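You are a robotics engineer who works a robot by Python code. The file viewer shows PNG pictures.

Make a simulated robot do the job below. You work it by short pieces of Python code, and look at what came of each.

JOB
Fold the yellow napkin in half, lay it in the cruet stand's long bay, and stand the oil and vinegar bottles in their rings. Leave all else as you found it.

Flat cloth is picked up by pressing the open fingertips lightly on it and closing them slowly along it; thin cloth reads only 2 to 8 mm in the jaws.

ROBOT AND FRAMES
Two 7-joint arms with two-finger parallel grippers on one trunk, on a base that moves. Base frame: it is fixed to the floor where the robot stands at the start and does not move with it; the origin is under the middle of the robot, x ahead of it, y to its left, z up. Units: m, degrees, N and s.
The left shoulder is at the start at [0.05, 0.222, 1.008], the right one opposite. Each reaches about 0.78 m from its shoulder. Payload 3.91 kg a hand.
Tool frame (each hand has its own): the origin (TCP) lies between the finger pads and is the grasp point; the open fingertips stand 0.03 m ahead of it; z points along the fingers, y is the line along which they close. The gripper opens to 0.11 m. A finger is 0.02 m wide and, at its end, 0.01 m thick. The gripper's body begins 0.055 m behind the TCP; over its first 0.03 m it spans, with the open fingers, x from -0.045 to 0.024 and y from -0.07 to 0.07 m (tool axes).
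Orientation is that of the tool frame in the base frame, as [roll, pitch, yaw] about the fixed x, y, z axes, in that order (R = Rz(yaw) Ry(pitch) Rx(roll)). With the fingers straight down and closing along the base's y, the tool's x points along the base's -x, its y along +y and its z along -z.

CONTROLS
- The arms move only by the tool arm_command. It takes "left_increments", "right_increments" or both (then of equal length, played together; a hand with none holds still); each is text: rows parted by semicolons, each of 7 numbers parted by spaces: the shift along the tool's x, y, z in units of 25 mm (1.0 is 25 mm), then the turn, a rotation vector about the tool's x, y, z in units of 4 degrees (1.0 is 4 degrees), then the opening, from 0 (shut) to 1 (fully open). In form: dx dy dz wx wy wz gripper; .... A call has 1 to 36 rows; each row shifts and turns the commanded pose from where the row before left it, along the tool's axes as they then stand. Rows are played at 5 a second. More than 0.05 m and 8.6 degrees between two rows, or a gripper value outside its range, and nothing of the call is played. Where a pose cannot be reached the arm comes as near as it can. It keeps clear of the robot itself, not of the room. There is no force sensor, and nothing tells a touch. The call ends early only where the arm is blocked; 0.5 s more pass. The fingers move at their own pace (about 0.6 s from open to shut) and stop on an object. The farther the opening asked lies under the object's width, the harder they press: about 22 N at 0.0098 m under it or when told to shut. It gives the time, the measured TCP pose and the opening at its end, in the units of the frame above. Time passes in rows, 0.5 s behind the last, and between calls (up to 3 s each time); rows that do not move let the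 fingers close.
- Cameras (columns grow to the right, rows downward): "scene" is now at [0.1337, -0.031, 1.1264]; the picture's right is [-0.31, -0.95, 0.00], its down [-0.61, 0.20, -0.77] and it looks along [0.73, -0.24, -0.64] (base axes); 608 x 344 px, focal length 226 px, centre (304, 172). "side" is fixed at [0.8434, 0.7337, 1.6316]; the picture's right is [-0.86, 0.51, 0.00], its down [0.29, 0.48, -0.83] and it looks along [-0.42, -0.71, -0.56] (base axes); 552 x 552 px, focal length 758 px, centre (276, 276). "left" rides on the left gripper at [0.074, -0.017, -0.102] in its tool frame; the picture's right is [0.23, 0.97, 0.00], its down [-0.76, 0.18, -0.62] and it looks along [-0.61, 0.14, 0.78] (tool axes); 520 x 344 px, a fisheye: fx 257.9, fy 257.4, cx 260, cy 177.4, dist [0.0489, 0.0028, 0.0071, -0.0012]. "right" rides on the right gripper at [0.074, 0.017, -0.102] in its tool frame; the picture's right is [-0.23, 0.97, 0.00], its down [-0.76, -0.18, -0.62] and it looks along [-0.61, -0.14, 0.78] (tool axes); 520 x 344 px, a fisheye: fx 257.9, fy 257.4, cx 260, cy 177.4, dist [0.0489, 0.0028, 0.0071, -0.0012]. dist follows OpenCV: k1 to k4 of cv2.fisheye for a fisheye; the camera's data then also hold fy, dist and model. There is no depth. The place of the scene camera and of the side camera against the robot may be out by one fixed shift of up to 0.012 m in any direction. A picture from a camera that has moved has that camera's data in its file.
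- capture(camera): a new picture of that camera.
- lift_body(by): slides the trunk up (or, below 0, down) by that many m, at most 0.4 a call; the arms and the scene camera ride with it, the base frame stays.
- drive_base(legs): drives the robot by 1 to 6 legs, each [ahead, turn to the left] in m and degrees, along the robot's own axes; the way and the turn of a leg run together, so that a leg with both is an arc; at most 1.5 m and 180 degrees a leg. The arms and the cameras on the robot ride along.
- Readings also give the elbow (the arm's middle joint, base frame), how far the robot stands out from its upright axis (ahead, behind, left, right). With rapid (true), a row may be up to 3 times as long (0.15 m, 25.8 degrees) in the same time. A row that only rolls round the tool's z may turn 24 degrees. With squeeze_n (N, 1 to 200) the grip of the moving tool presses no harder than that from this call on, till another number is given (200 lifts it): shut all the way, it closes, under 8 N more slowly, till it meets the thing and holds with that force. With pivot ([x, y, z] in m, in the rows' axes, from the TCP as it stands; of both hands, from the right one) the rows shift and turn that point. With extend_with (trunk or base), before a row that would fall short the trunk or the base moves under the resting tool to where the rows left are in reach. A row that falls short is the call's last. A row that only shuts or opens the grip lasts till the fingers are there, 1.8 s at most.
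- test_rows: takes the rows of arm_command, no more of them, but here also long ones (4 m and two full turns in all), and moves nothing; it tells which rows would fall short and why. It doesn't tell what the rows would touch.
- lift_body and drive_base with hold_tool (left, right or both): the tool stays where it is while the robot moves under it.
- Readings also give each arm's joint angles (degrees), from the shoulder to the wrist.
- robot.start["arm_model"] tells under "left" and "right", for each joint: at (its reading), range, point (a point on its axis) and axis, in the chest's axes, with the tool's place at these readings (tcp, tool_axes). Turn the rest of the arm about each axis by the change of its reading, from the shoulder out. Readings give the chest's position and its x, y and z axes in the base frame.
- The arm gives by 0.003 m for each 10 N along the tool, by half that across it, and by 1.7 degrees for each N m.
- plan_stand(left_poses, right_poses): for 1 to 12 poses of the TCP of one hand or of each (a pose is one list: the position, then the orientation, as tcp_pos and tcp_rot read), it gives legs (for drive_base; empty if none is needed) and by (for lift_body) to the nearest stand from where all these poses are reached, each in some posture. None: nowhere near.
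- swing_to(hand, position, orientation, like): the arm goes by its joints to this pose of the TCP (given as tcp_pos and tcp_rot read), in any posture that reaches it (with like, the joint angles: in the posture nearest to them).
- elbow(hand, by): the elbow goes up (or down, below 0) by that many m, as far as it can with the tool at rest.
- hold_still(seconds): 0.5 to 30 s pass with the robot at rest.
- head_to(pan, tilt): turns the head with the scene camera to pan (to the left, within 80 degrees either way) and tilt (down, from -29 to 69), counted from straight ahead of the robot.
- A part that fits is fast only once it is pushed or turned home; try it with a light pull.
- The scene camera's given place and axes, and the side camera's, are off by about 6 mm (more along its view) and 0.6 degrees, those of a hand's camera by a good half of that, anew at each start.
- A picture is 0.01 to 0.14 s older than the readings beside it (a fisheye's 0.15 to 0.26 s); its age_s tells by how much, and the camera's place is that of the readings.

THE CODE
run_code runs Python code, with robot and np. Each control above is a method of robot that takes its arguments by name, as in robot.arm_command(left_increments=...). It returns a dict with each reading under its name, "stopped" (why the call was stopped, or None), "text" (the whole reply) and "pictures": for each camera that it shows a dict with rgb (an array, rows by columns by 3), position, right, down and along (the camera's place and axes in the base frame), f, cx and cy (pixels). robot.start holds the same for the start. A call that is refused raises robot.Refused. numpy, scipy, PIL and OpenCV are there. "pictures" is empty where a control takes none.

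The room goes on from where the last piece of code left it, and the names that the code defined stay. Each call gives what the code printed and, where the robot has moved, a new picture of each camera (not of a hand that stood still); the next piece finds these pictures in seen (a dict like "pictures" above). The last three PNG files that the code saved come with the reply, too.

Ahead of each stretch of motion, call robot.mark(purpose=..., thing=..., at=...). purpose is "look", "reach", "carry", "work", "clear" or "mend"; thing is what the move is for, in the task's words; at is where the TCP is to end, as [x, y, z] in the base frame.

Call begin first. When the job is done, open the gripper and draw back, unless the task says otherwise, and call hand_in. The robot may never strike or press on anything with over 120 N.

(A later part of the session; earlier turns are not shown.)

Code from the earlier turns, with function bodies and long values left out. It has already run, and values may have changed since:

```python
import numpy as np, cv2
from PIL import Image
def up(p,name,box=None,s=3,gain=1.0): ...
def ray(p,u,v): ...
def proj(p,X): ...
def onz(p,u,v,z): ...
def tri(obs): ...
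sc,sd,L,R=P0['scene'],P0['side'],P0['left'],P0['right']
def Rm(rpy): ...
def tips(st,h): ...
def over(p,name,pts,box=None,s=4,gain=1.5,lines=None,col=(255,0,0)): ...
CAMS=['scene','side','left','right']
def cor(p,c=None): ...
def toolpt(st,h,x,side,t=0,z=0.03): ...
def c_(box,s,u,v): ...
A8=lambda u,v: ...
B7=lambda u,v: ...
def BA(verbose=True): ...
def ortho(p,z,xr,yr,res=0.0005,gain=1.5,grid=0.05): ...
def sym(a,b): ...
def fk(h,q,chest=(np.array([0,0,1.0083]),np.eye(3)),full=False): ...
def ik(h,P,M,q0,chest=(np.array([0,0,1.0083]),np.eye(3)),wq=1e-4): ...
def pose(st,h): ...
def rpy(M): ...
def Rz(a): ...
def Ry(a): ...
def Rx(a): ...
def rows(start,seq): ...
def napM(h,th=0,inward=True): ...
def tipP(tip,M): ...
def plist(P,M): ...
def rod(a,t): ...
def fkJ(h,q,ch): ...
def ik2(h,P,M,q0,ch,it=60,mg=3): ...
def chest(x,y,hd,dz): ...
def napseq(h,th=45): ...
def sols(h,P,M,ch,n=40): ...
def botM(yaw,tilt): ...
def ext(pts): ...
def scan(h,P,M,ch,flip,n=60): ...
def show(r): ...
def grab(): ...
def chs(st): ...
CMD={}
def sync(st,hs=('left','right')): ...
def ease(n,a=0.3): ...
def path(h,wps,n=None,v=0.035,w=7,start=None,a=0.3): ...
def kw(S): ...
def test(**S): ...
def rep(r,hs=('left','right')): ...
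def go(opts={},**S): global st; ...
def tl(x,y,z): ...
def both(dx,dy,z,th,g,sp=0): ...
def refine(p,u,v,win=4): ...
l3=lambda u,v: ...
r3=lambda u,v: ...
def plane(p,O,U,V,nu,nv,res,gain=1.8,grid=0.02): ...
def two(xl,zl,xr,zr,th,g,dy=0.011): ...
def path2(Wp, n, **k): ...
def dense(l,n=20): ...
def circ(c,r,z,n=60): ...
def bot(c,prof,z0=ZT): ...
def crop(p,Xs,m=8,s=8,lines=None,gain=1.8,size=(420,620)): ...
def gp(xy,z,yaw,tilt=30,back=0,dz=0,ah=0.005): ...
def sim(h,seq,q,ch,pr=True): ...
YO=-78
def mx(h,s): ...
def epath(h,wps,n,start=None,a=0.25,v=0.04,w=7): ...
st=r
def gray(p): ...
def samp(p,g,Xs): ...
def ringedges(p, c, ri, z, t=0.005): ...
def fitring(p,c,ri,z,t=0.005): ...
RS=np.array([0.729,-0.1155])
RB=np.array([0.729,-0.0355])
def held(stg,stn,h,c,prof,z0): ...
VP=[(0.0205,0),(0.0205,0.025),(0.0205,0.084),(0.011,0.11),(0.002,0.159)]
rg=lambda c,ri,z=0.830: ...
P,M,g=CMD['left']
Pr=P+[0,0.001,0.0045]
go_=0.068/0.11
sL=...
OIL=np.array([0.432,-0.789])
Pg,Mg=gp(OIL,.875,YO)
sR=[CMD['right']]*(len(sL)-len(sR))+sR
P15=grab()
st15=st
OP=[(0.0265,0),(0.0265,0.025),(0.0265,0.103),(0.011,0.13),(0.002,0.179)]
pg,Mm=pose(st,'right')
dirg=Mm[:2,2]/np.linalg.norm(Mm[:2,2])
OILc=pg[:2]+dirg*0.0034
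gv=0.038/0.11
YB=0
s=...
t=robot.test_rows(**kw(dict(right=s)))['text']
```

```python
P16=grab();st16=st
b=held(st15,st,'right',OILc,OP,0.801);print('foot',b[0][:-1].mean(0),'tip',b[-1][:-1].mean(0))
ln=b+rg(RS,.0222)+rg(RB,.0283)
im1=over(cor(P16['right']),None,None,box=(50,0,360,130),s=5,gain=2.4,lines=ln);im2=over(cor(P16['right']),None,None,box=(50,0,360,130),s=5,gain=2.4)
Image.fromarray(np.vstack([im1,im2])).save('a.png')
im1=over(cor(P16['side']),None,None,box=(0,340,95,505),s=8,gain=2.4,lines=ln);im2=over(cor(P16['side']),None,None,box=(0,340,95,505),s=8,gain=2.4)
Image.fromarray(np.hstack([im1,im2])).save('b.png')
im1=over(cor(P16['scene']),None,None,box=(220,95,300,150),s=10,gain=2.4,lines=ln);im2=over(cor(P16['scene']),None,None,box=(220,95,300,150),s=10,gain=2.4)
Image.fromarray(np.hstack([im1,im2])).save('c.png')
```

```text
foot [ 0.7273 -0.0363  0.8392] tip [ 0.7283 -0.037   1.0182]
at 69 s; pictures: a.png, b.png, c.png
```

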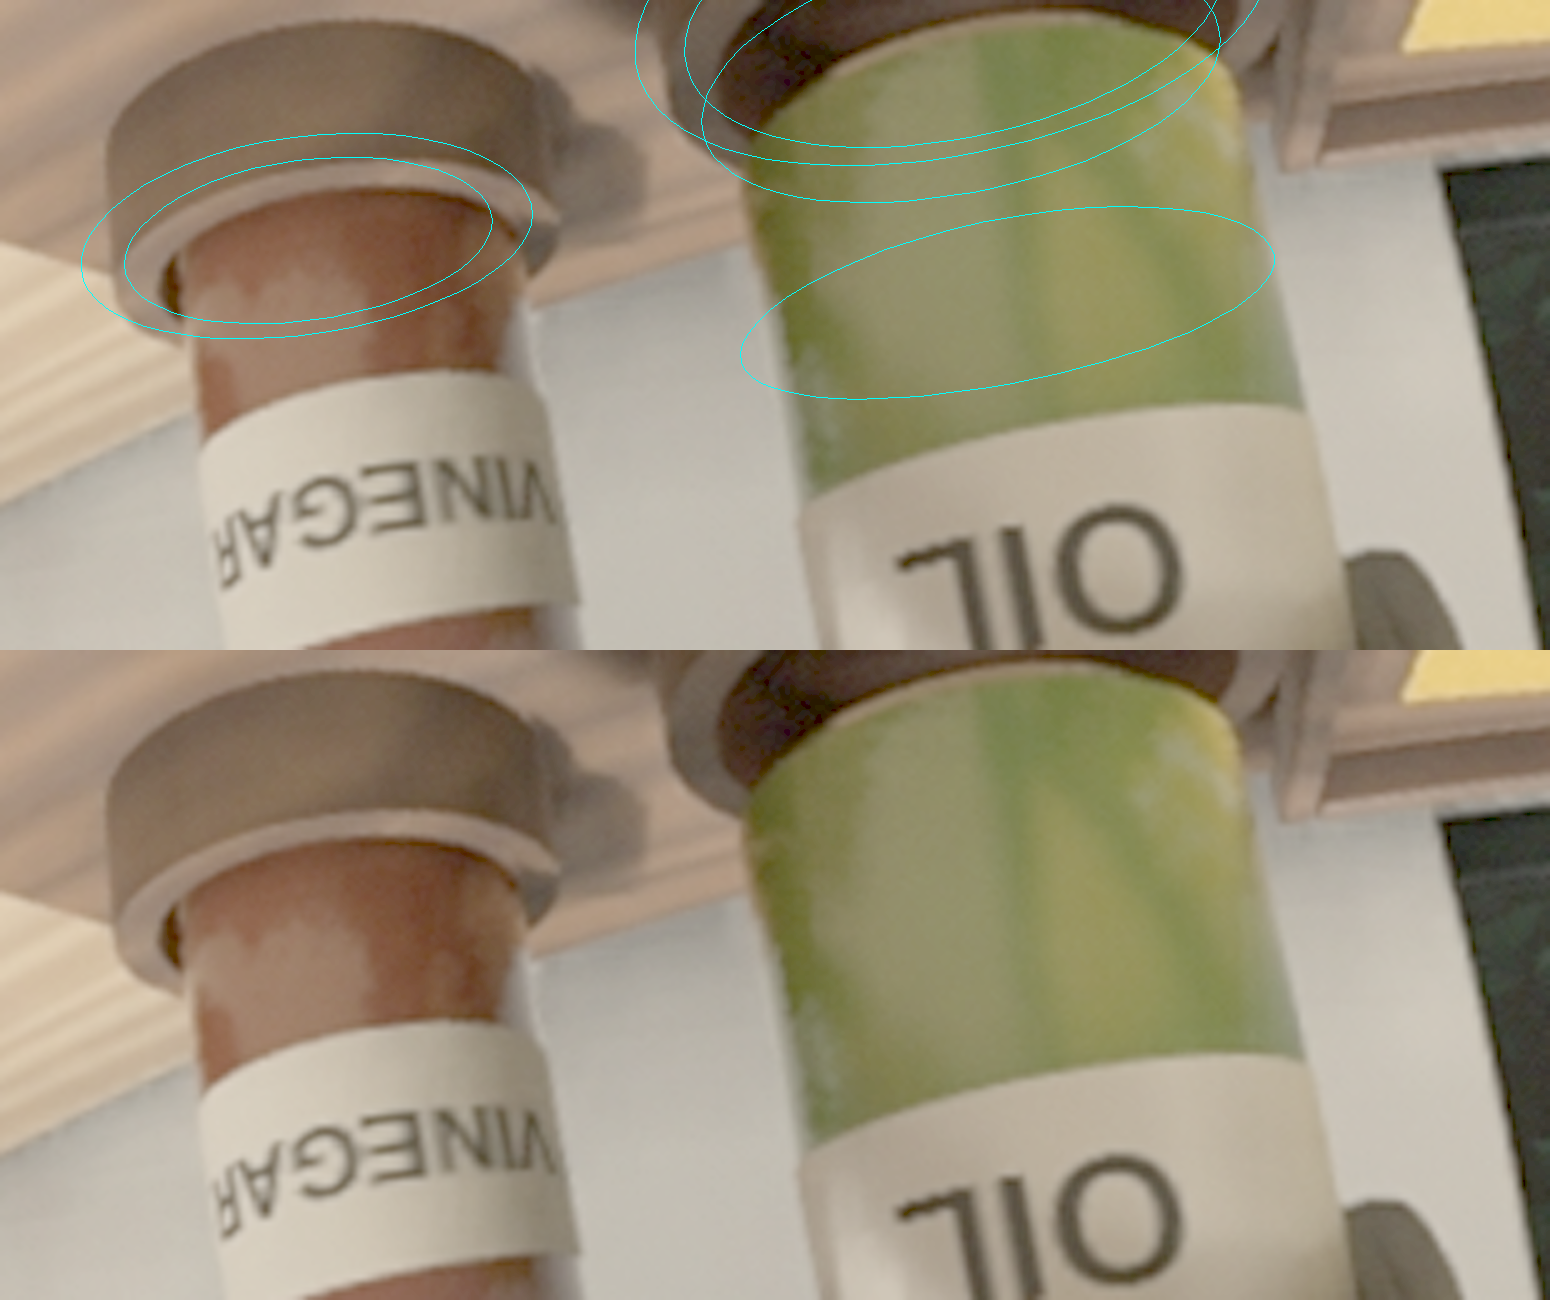

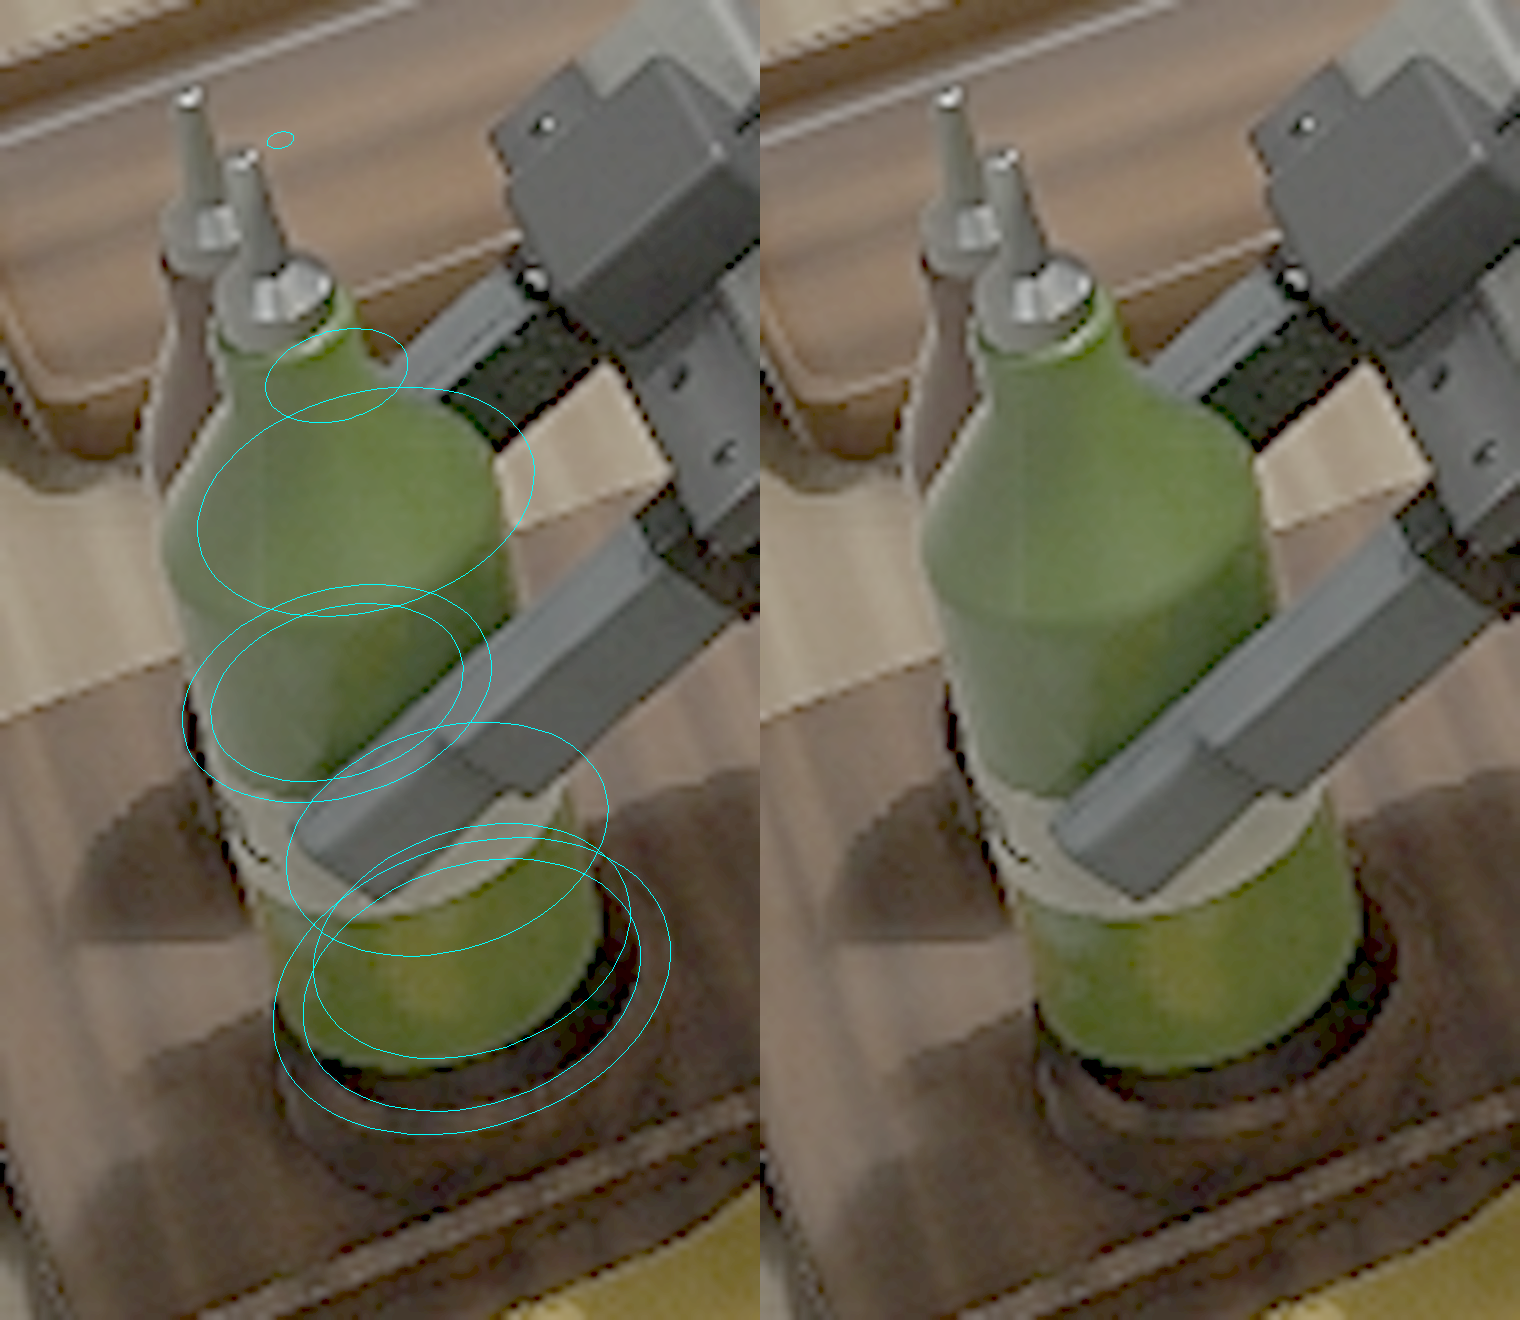

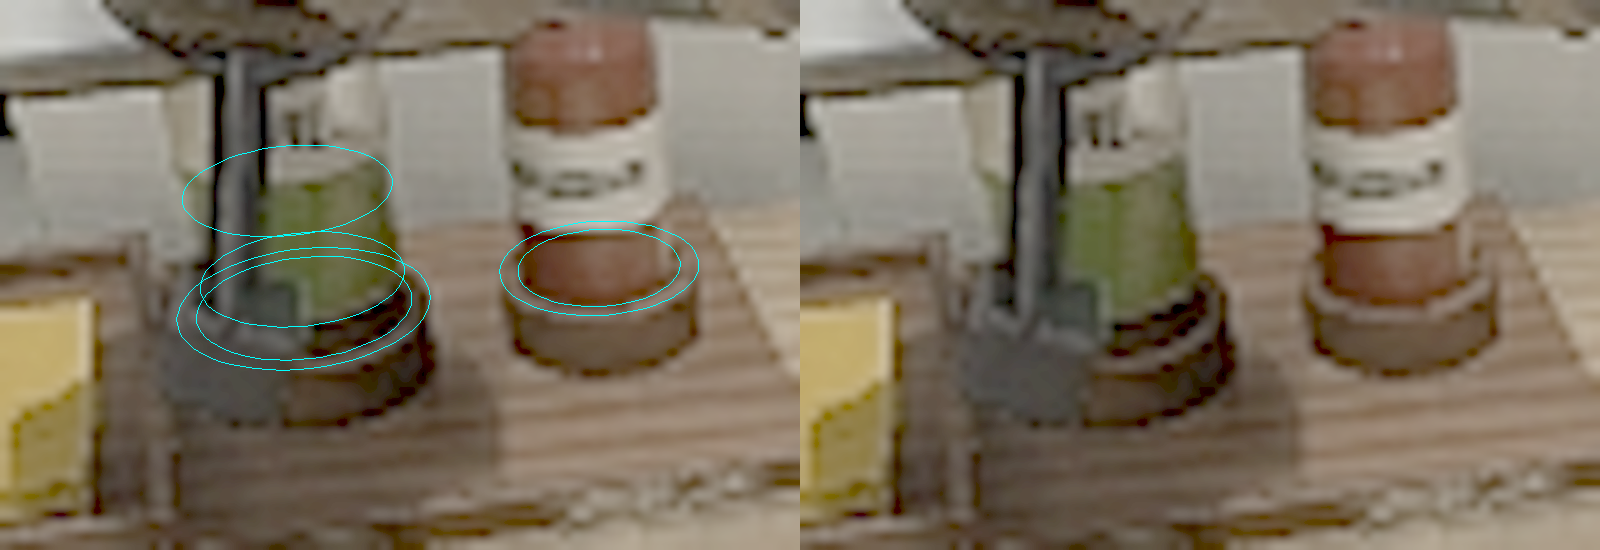

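```python
pR=cor(P16['right']);print(pR['position'])
im=plane(pR,np.array([0.729,0.015,0.90]),[0,-1,0],[0,0,-1],1700,1000,0.0001,gain=2.4,grid=0.01)
Image.fromarray(im).save('a.png')
pS=cor(P16['side']);v=np.r_[RB,0]-np.r_[pS['position'][:2],0];v/=np.linalg.norm(v);U=np.array([v[1],-v[0],0]);print(U)
ims=[plane(p,np.r_[RB,1.03]-U*0.05,U,[0,0,-1],500,1250,0.0002,gain=2.4,grid=0.01) for p in (pS,cor(P15['side']))]
Image.fromarray(np.hstack(ims)).save('b.png')
```

```text
[ 0.6018 -0.0259  0.9042]
[-0.9899  0.1417  0.    ]
at 69 s; pictures: a.png, b.png
```

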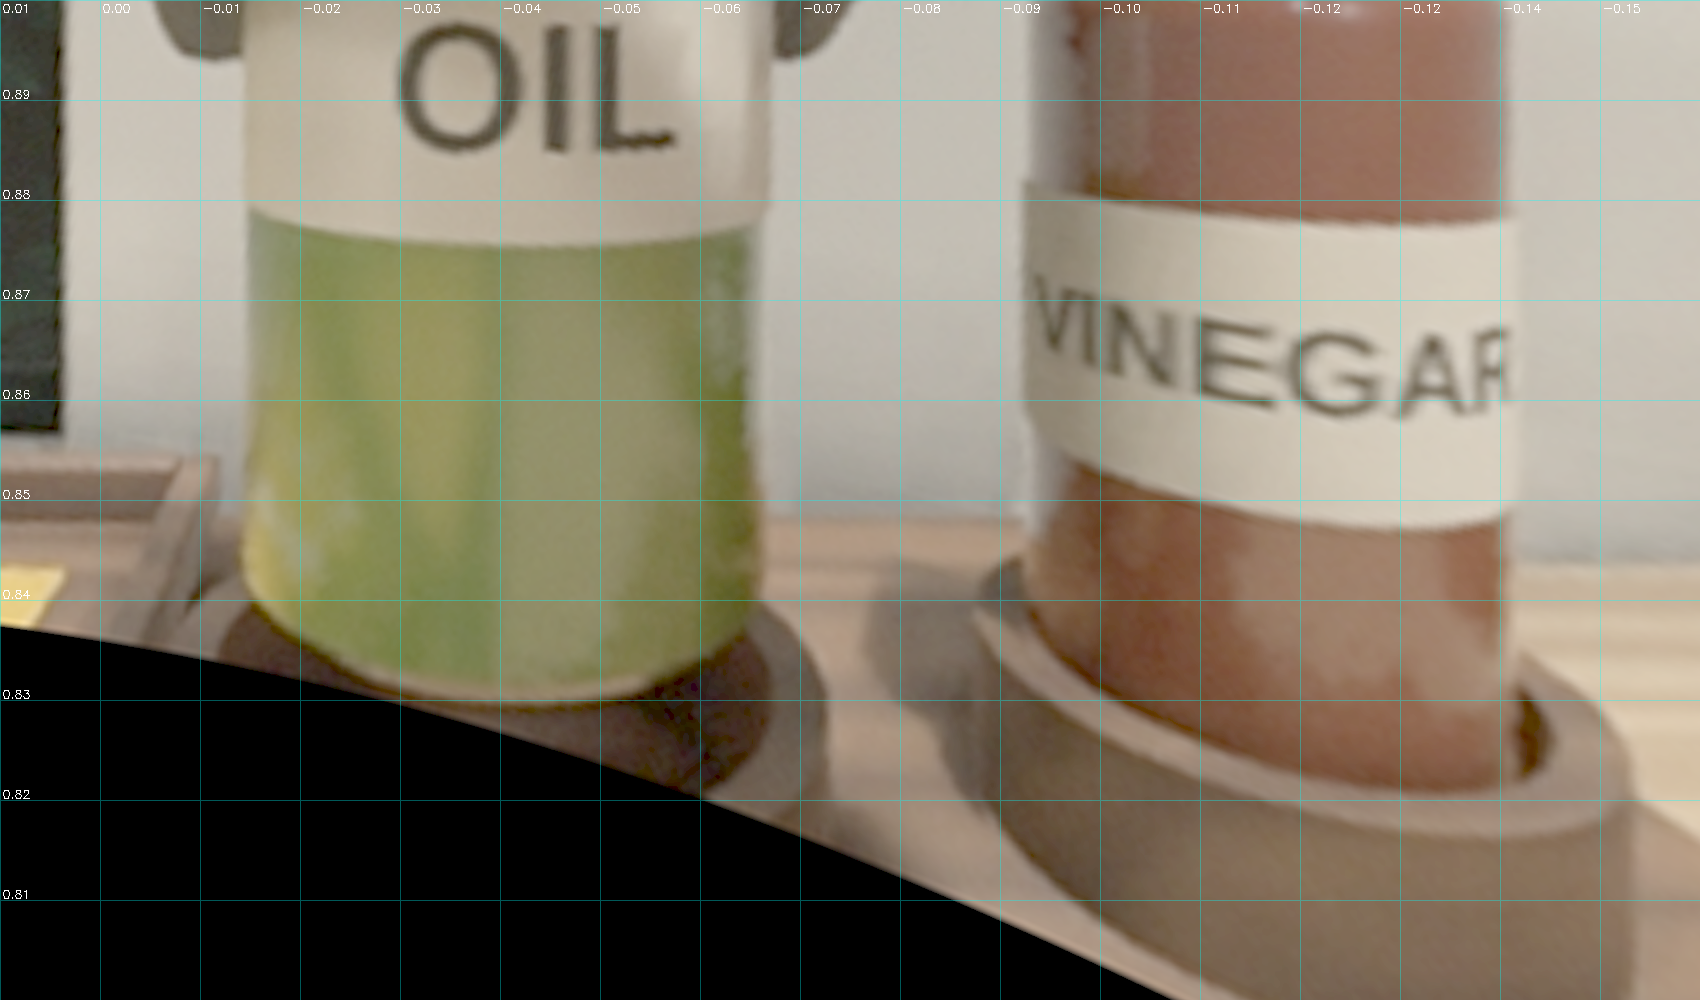

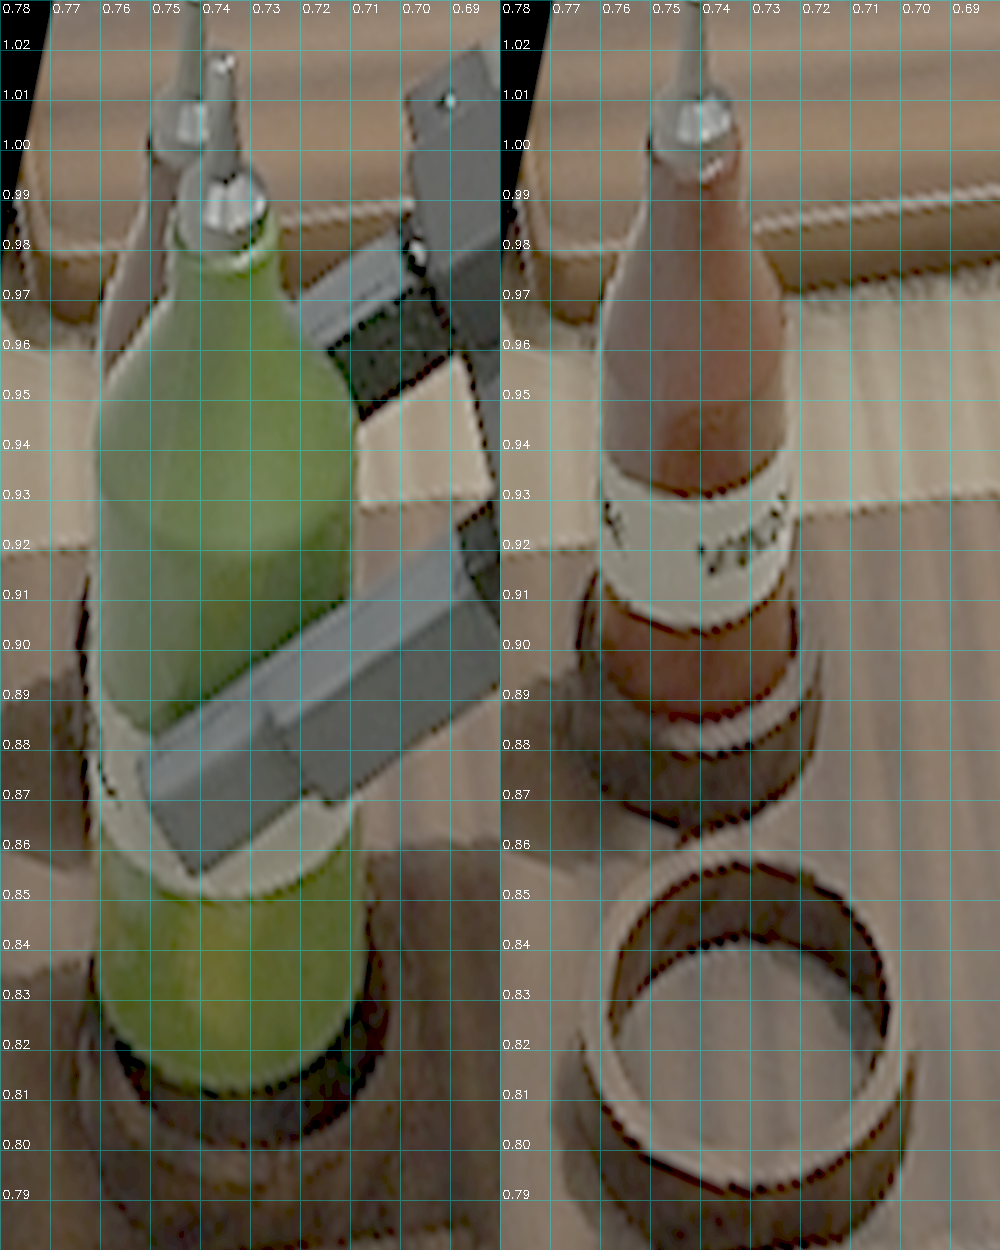

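```python
P,M,g=CMD['right'];P=P+[-0.0036,0.0012,0]
robot.mark(purpose='carry',thing='oil bottle',at=(P-[0,0,0.024]).tolist())
s=[(P+[0.0015,-0.0005,-0.001],M,g),(P-[0,0,0.003],M,g),(P-[0,0,0.006],M,g),(P-[0,0,0.010],M,g),(P-[0,0,0.014],M,g)]
r=go(right=s)
e=(pose(r,'right')[0]-CMD['right'][0])[2]
if e<0.002:
    r=go(right=epath('right',[(P-[0,0,0.0255],M,g)],n=4,a=0.2))
```

```text
t 69.9 stopped None chest [0.0434, 0.0008, 1.0066]
  right [ 0.7222 -0.0359  0.9001] [-179.8, 59.8, -179.7] open 0.0531 err mm [ 0.8 -1.6  0.1] deg [-0.1  0.2  0.1] q [92.5, 16.8, -96.3, 74.4, 35.7, -61.6, 78.0] el [0.3956, -0.2729, 1.0167]
t 71.0 stopped None chest [0.0433, 0.0008, 1.0066]
  right [ 0.7212 -0.0363  0.8909] [-179.7, 59.9, -179.6] open 0.0531 err mm [-0.2 -2.   2.4] deg [-0.2  0.1  0.1] q [91.4, 16.7, -96.6, 74.4, 34.3, -61.2, 78.9] el [0.3935, -0.2758, 1.0133]
at 71 s; pictures: scene, right, side
```

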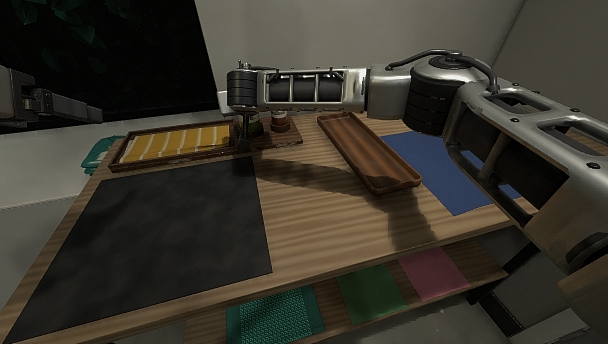

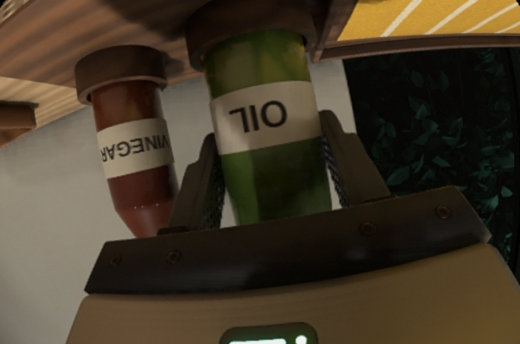

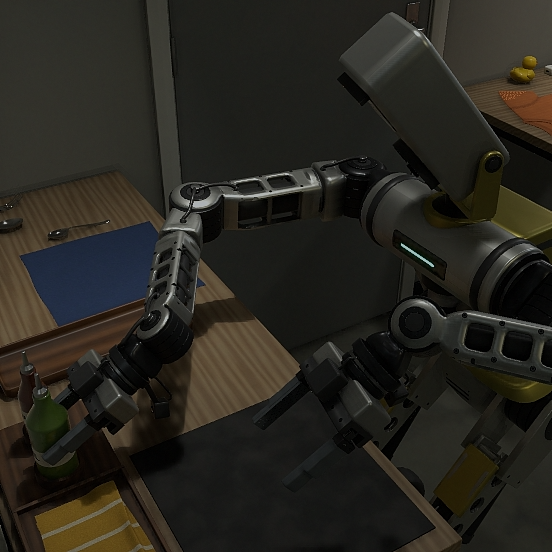

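```python
P,M,g=CMD['right'];Pr=P+[0,0,0.002];go_=0.066/0.11
s=[(Pr,M,0.048/0.11),(Pr,M,0.058/0.11),(Pr,M,go_),(Pr,M,go_)]
s+=epath('right',[(Pr-M[:,2]*0.045,M,go_),(Pr-M[:,2]*0.095,M,go_),(*gp([0.53,-0.27],1.0,-8,tilt=36),1.0)],n=17,start=s[-1],a=0.35)
print(mx('right',s));t=robot.test_rows(**kw(dict(right=s)))['text'];print(t)
if t.startswith('every'):
    robot.mark(purpose='clear',thing='oil bottle',at=s[-1][0].tolist())
    r=go(right=s)
```

```text
(np.float64(0.033), np.float64(1.3))
every row is in reach
t 75.7 stopped None chest [0.0427, 0.0012, 1.0087]
  right [ 0.5243 -0.27    1.0013] [179.6, 53.9, 171.7] open 0.1073 err mm [-0.7 -0.7  1.3] deg [0.2 0.1 0. ] q [107.5, 70.6, -85.8, 128.4, 57.4, -81.8, 68.5] el [0.2249, -0.4903, 1.0437]
at 76 s; pictures: scene, right, side
```

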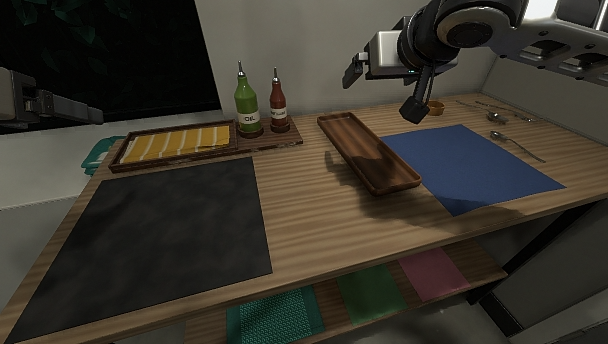

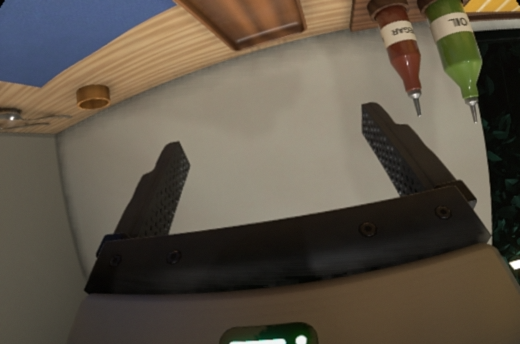

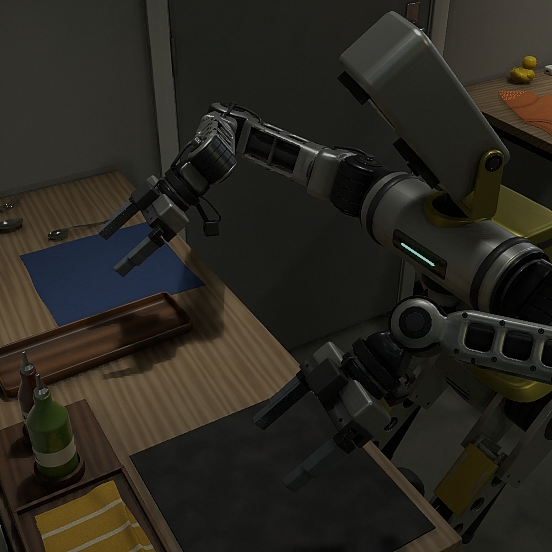

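```python
PF={k:robot.capture(camera=k)['pictures'][k] for k in CAMS}
for k in PF: PF[k]['cam']=k
ln=bot(RS,VP,0.8145)+bot(RB,OP,0.8145)
im1=over(cor(PF['scene']),None,None,box=(95,45,325,185),s=5,gain=1.8)
im2=over(cor(PF['side']),None,None,box=(0,340,160,552),s=700/212,gain=2)
Image.fromarray(np.hstack([im1,im2[:700]])).save('a.png')
ims=[ortho(cor(p),0.802,(0.28,0.86),(-0.95,0.36),res=0.001,grid=0.1) for p in (sc,PF['scene'])]
Image.fromarray(np.vstack(ims)).save('b.png')
ims=[ortho(cor(PF[k]),0.817,(0.63,0.83),(-0.02,0.30),res=0.0004,grid=0.02,gain=1.8) for k in CAMS]
Image.fromarray(np.vstack([np.hstack(ims[:2]),np.hstack(ims[2:])])).save('c.png')
```

```text
at 76 s; pictures: a.png, b.png, c.png
```

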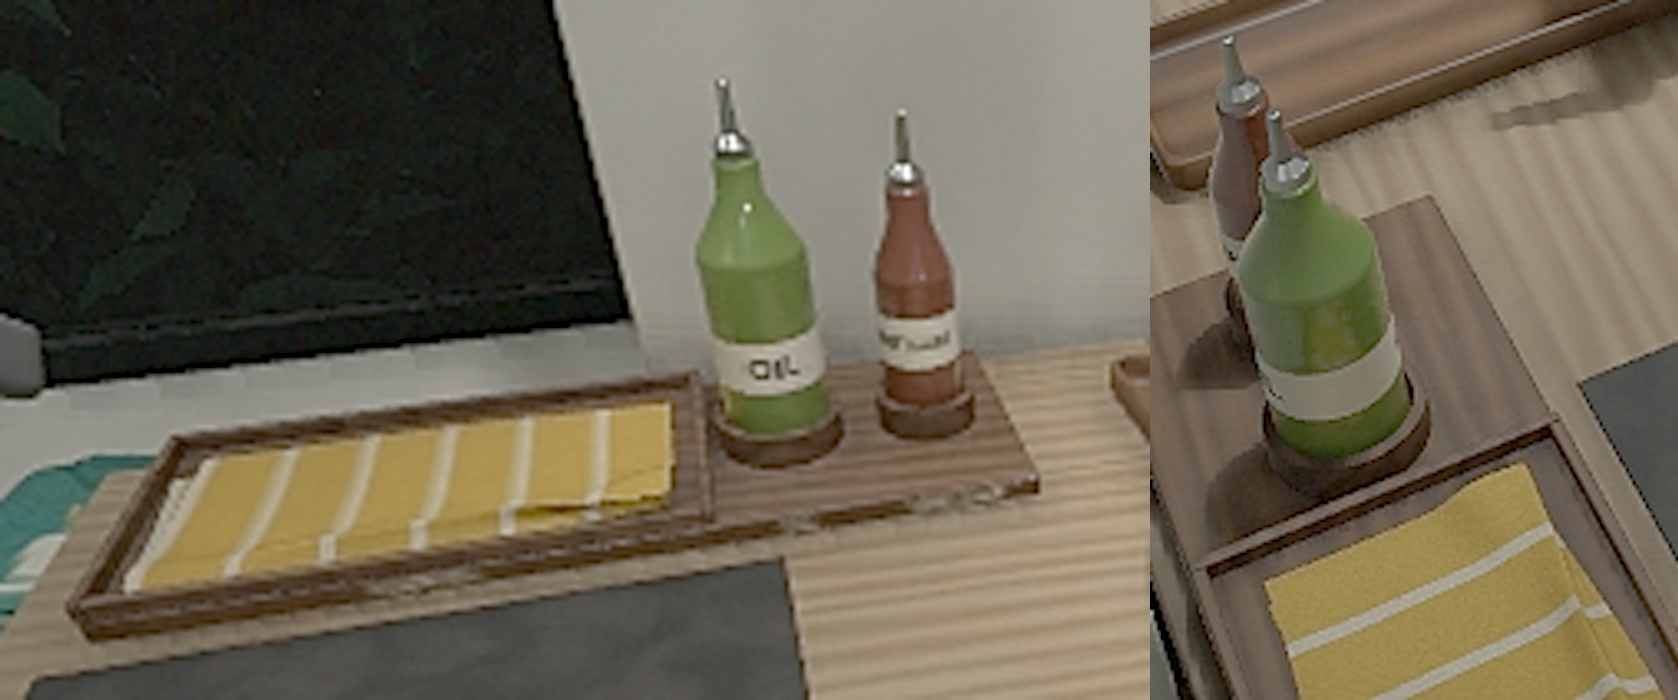

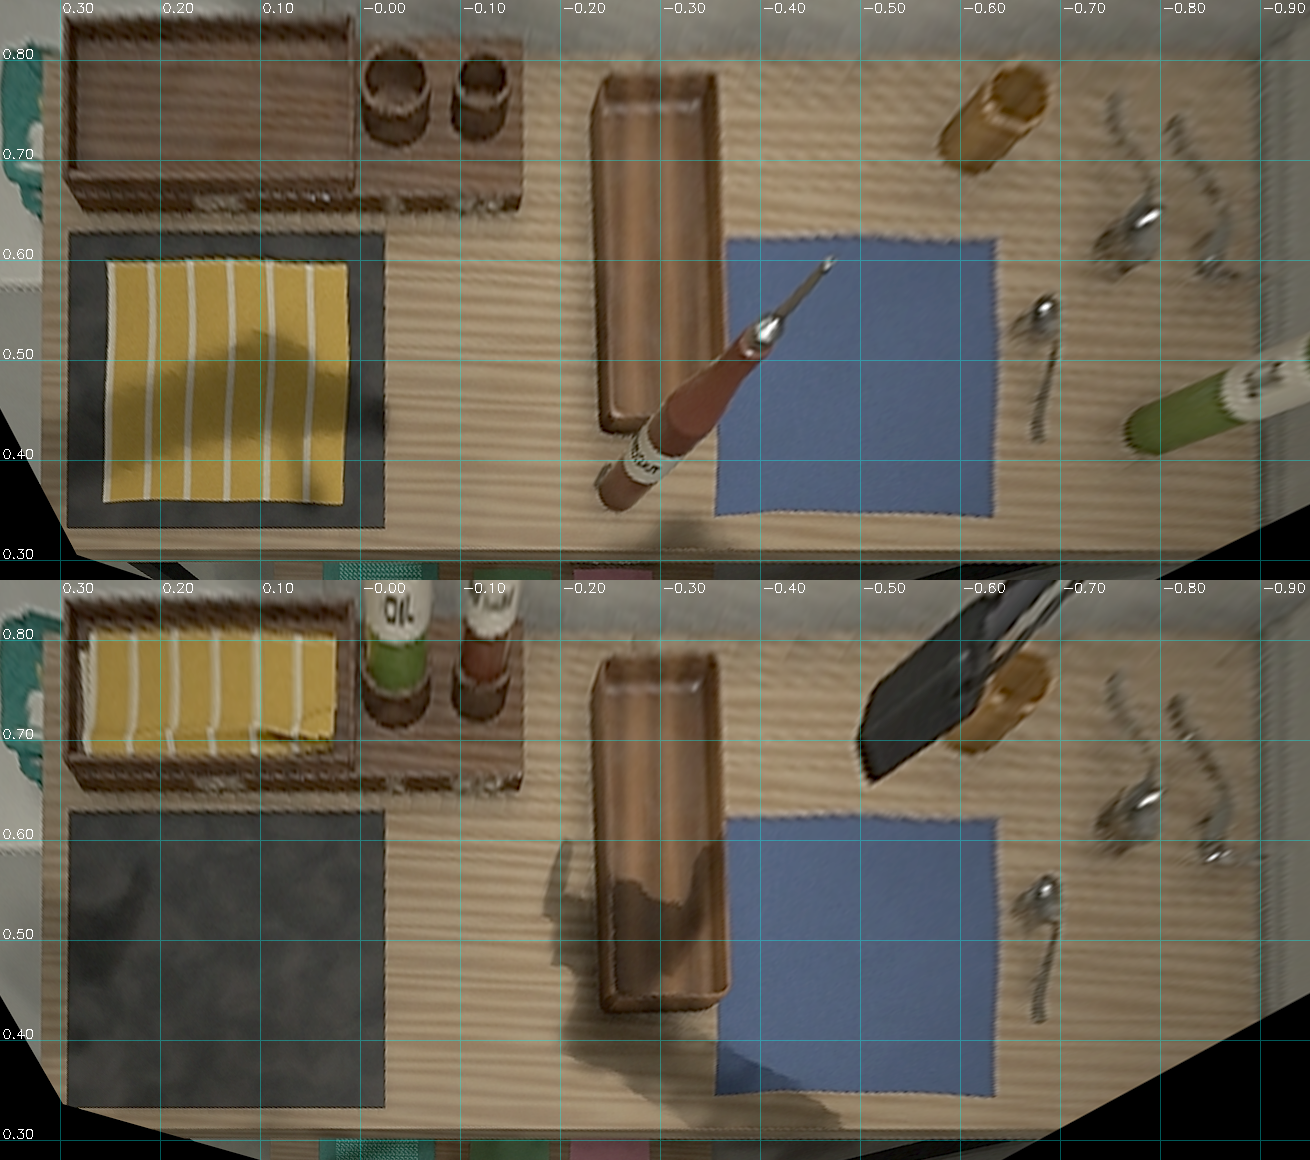

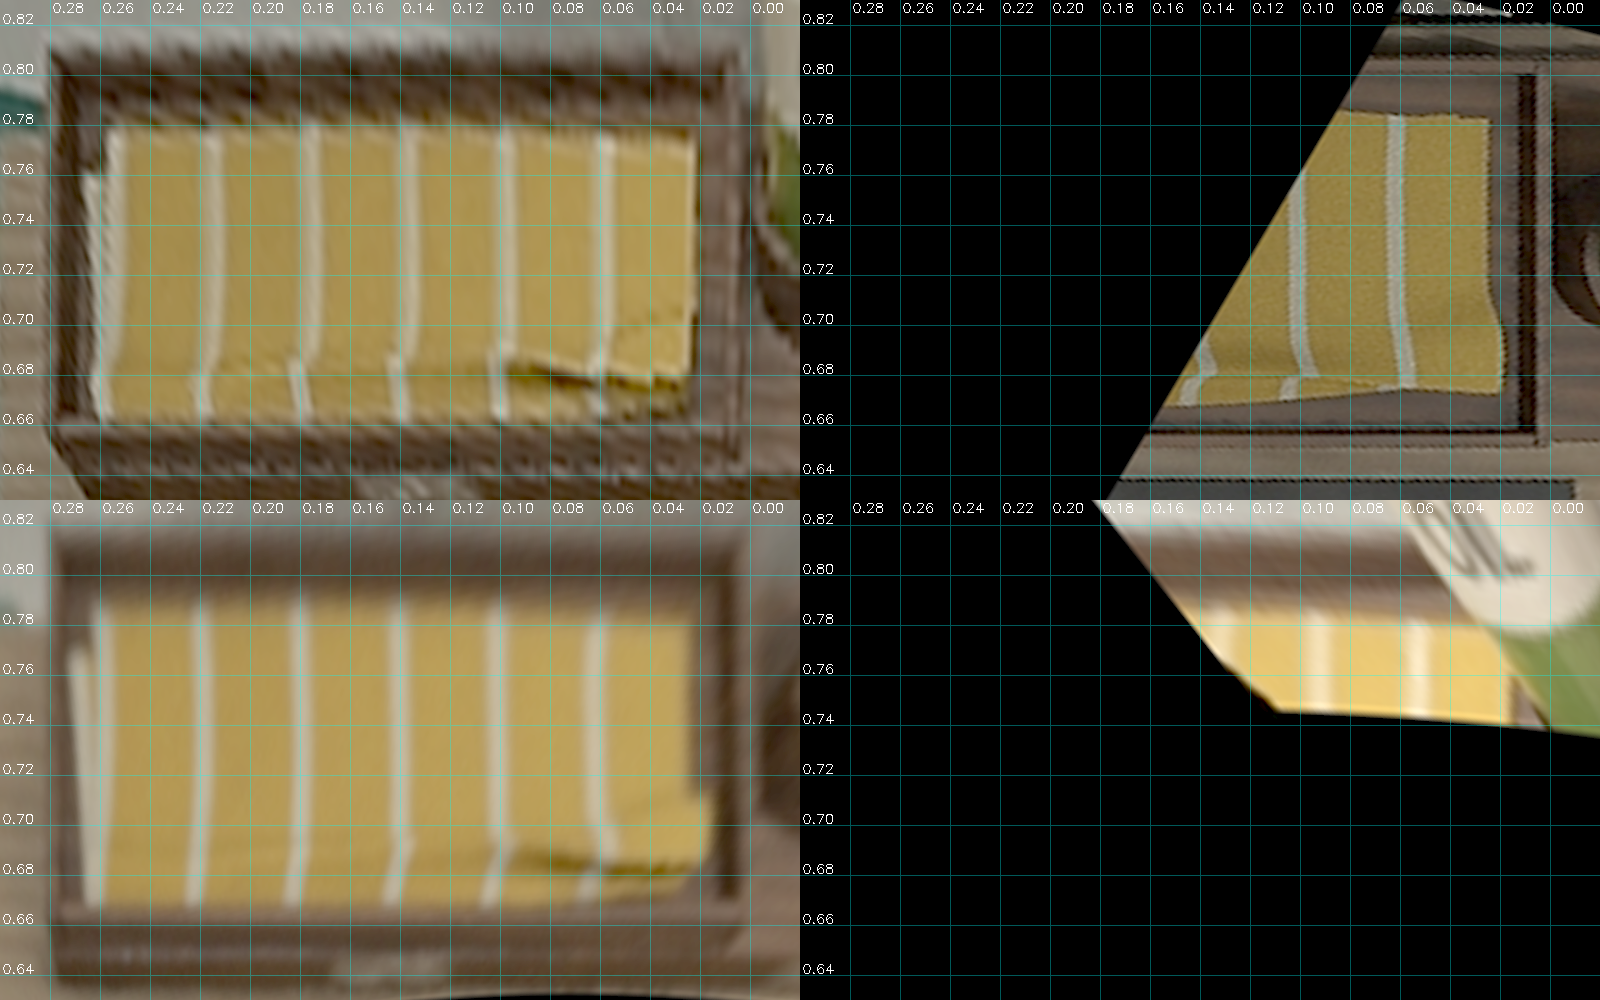

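Request:
hand_in()

```text
Handed in.
```

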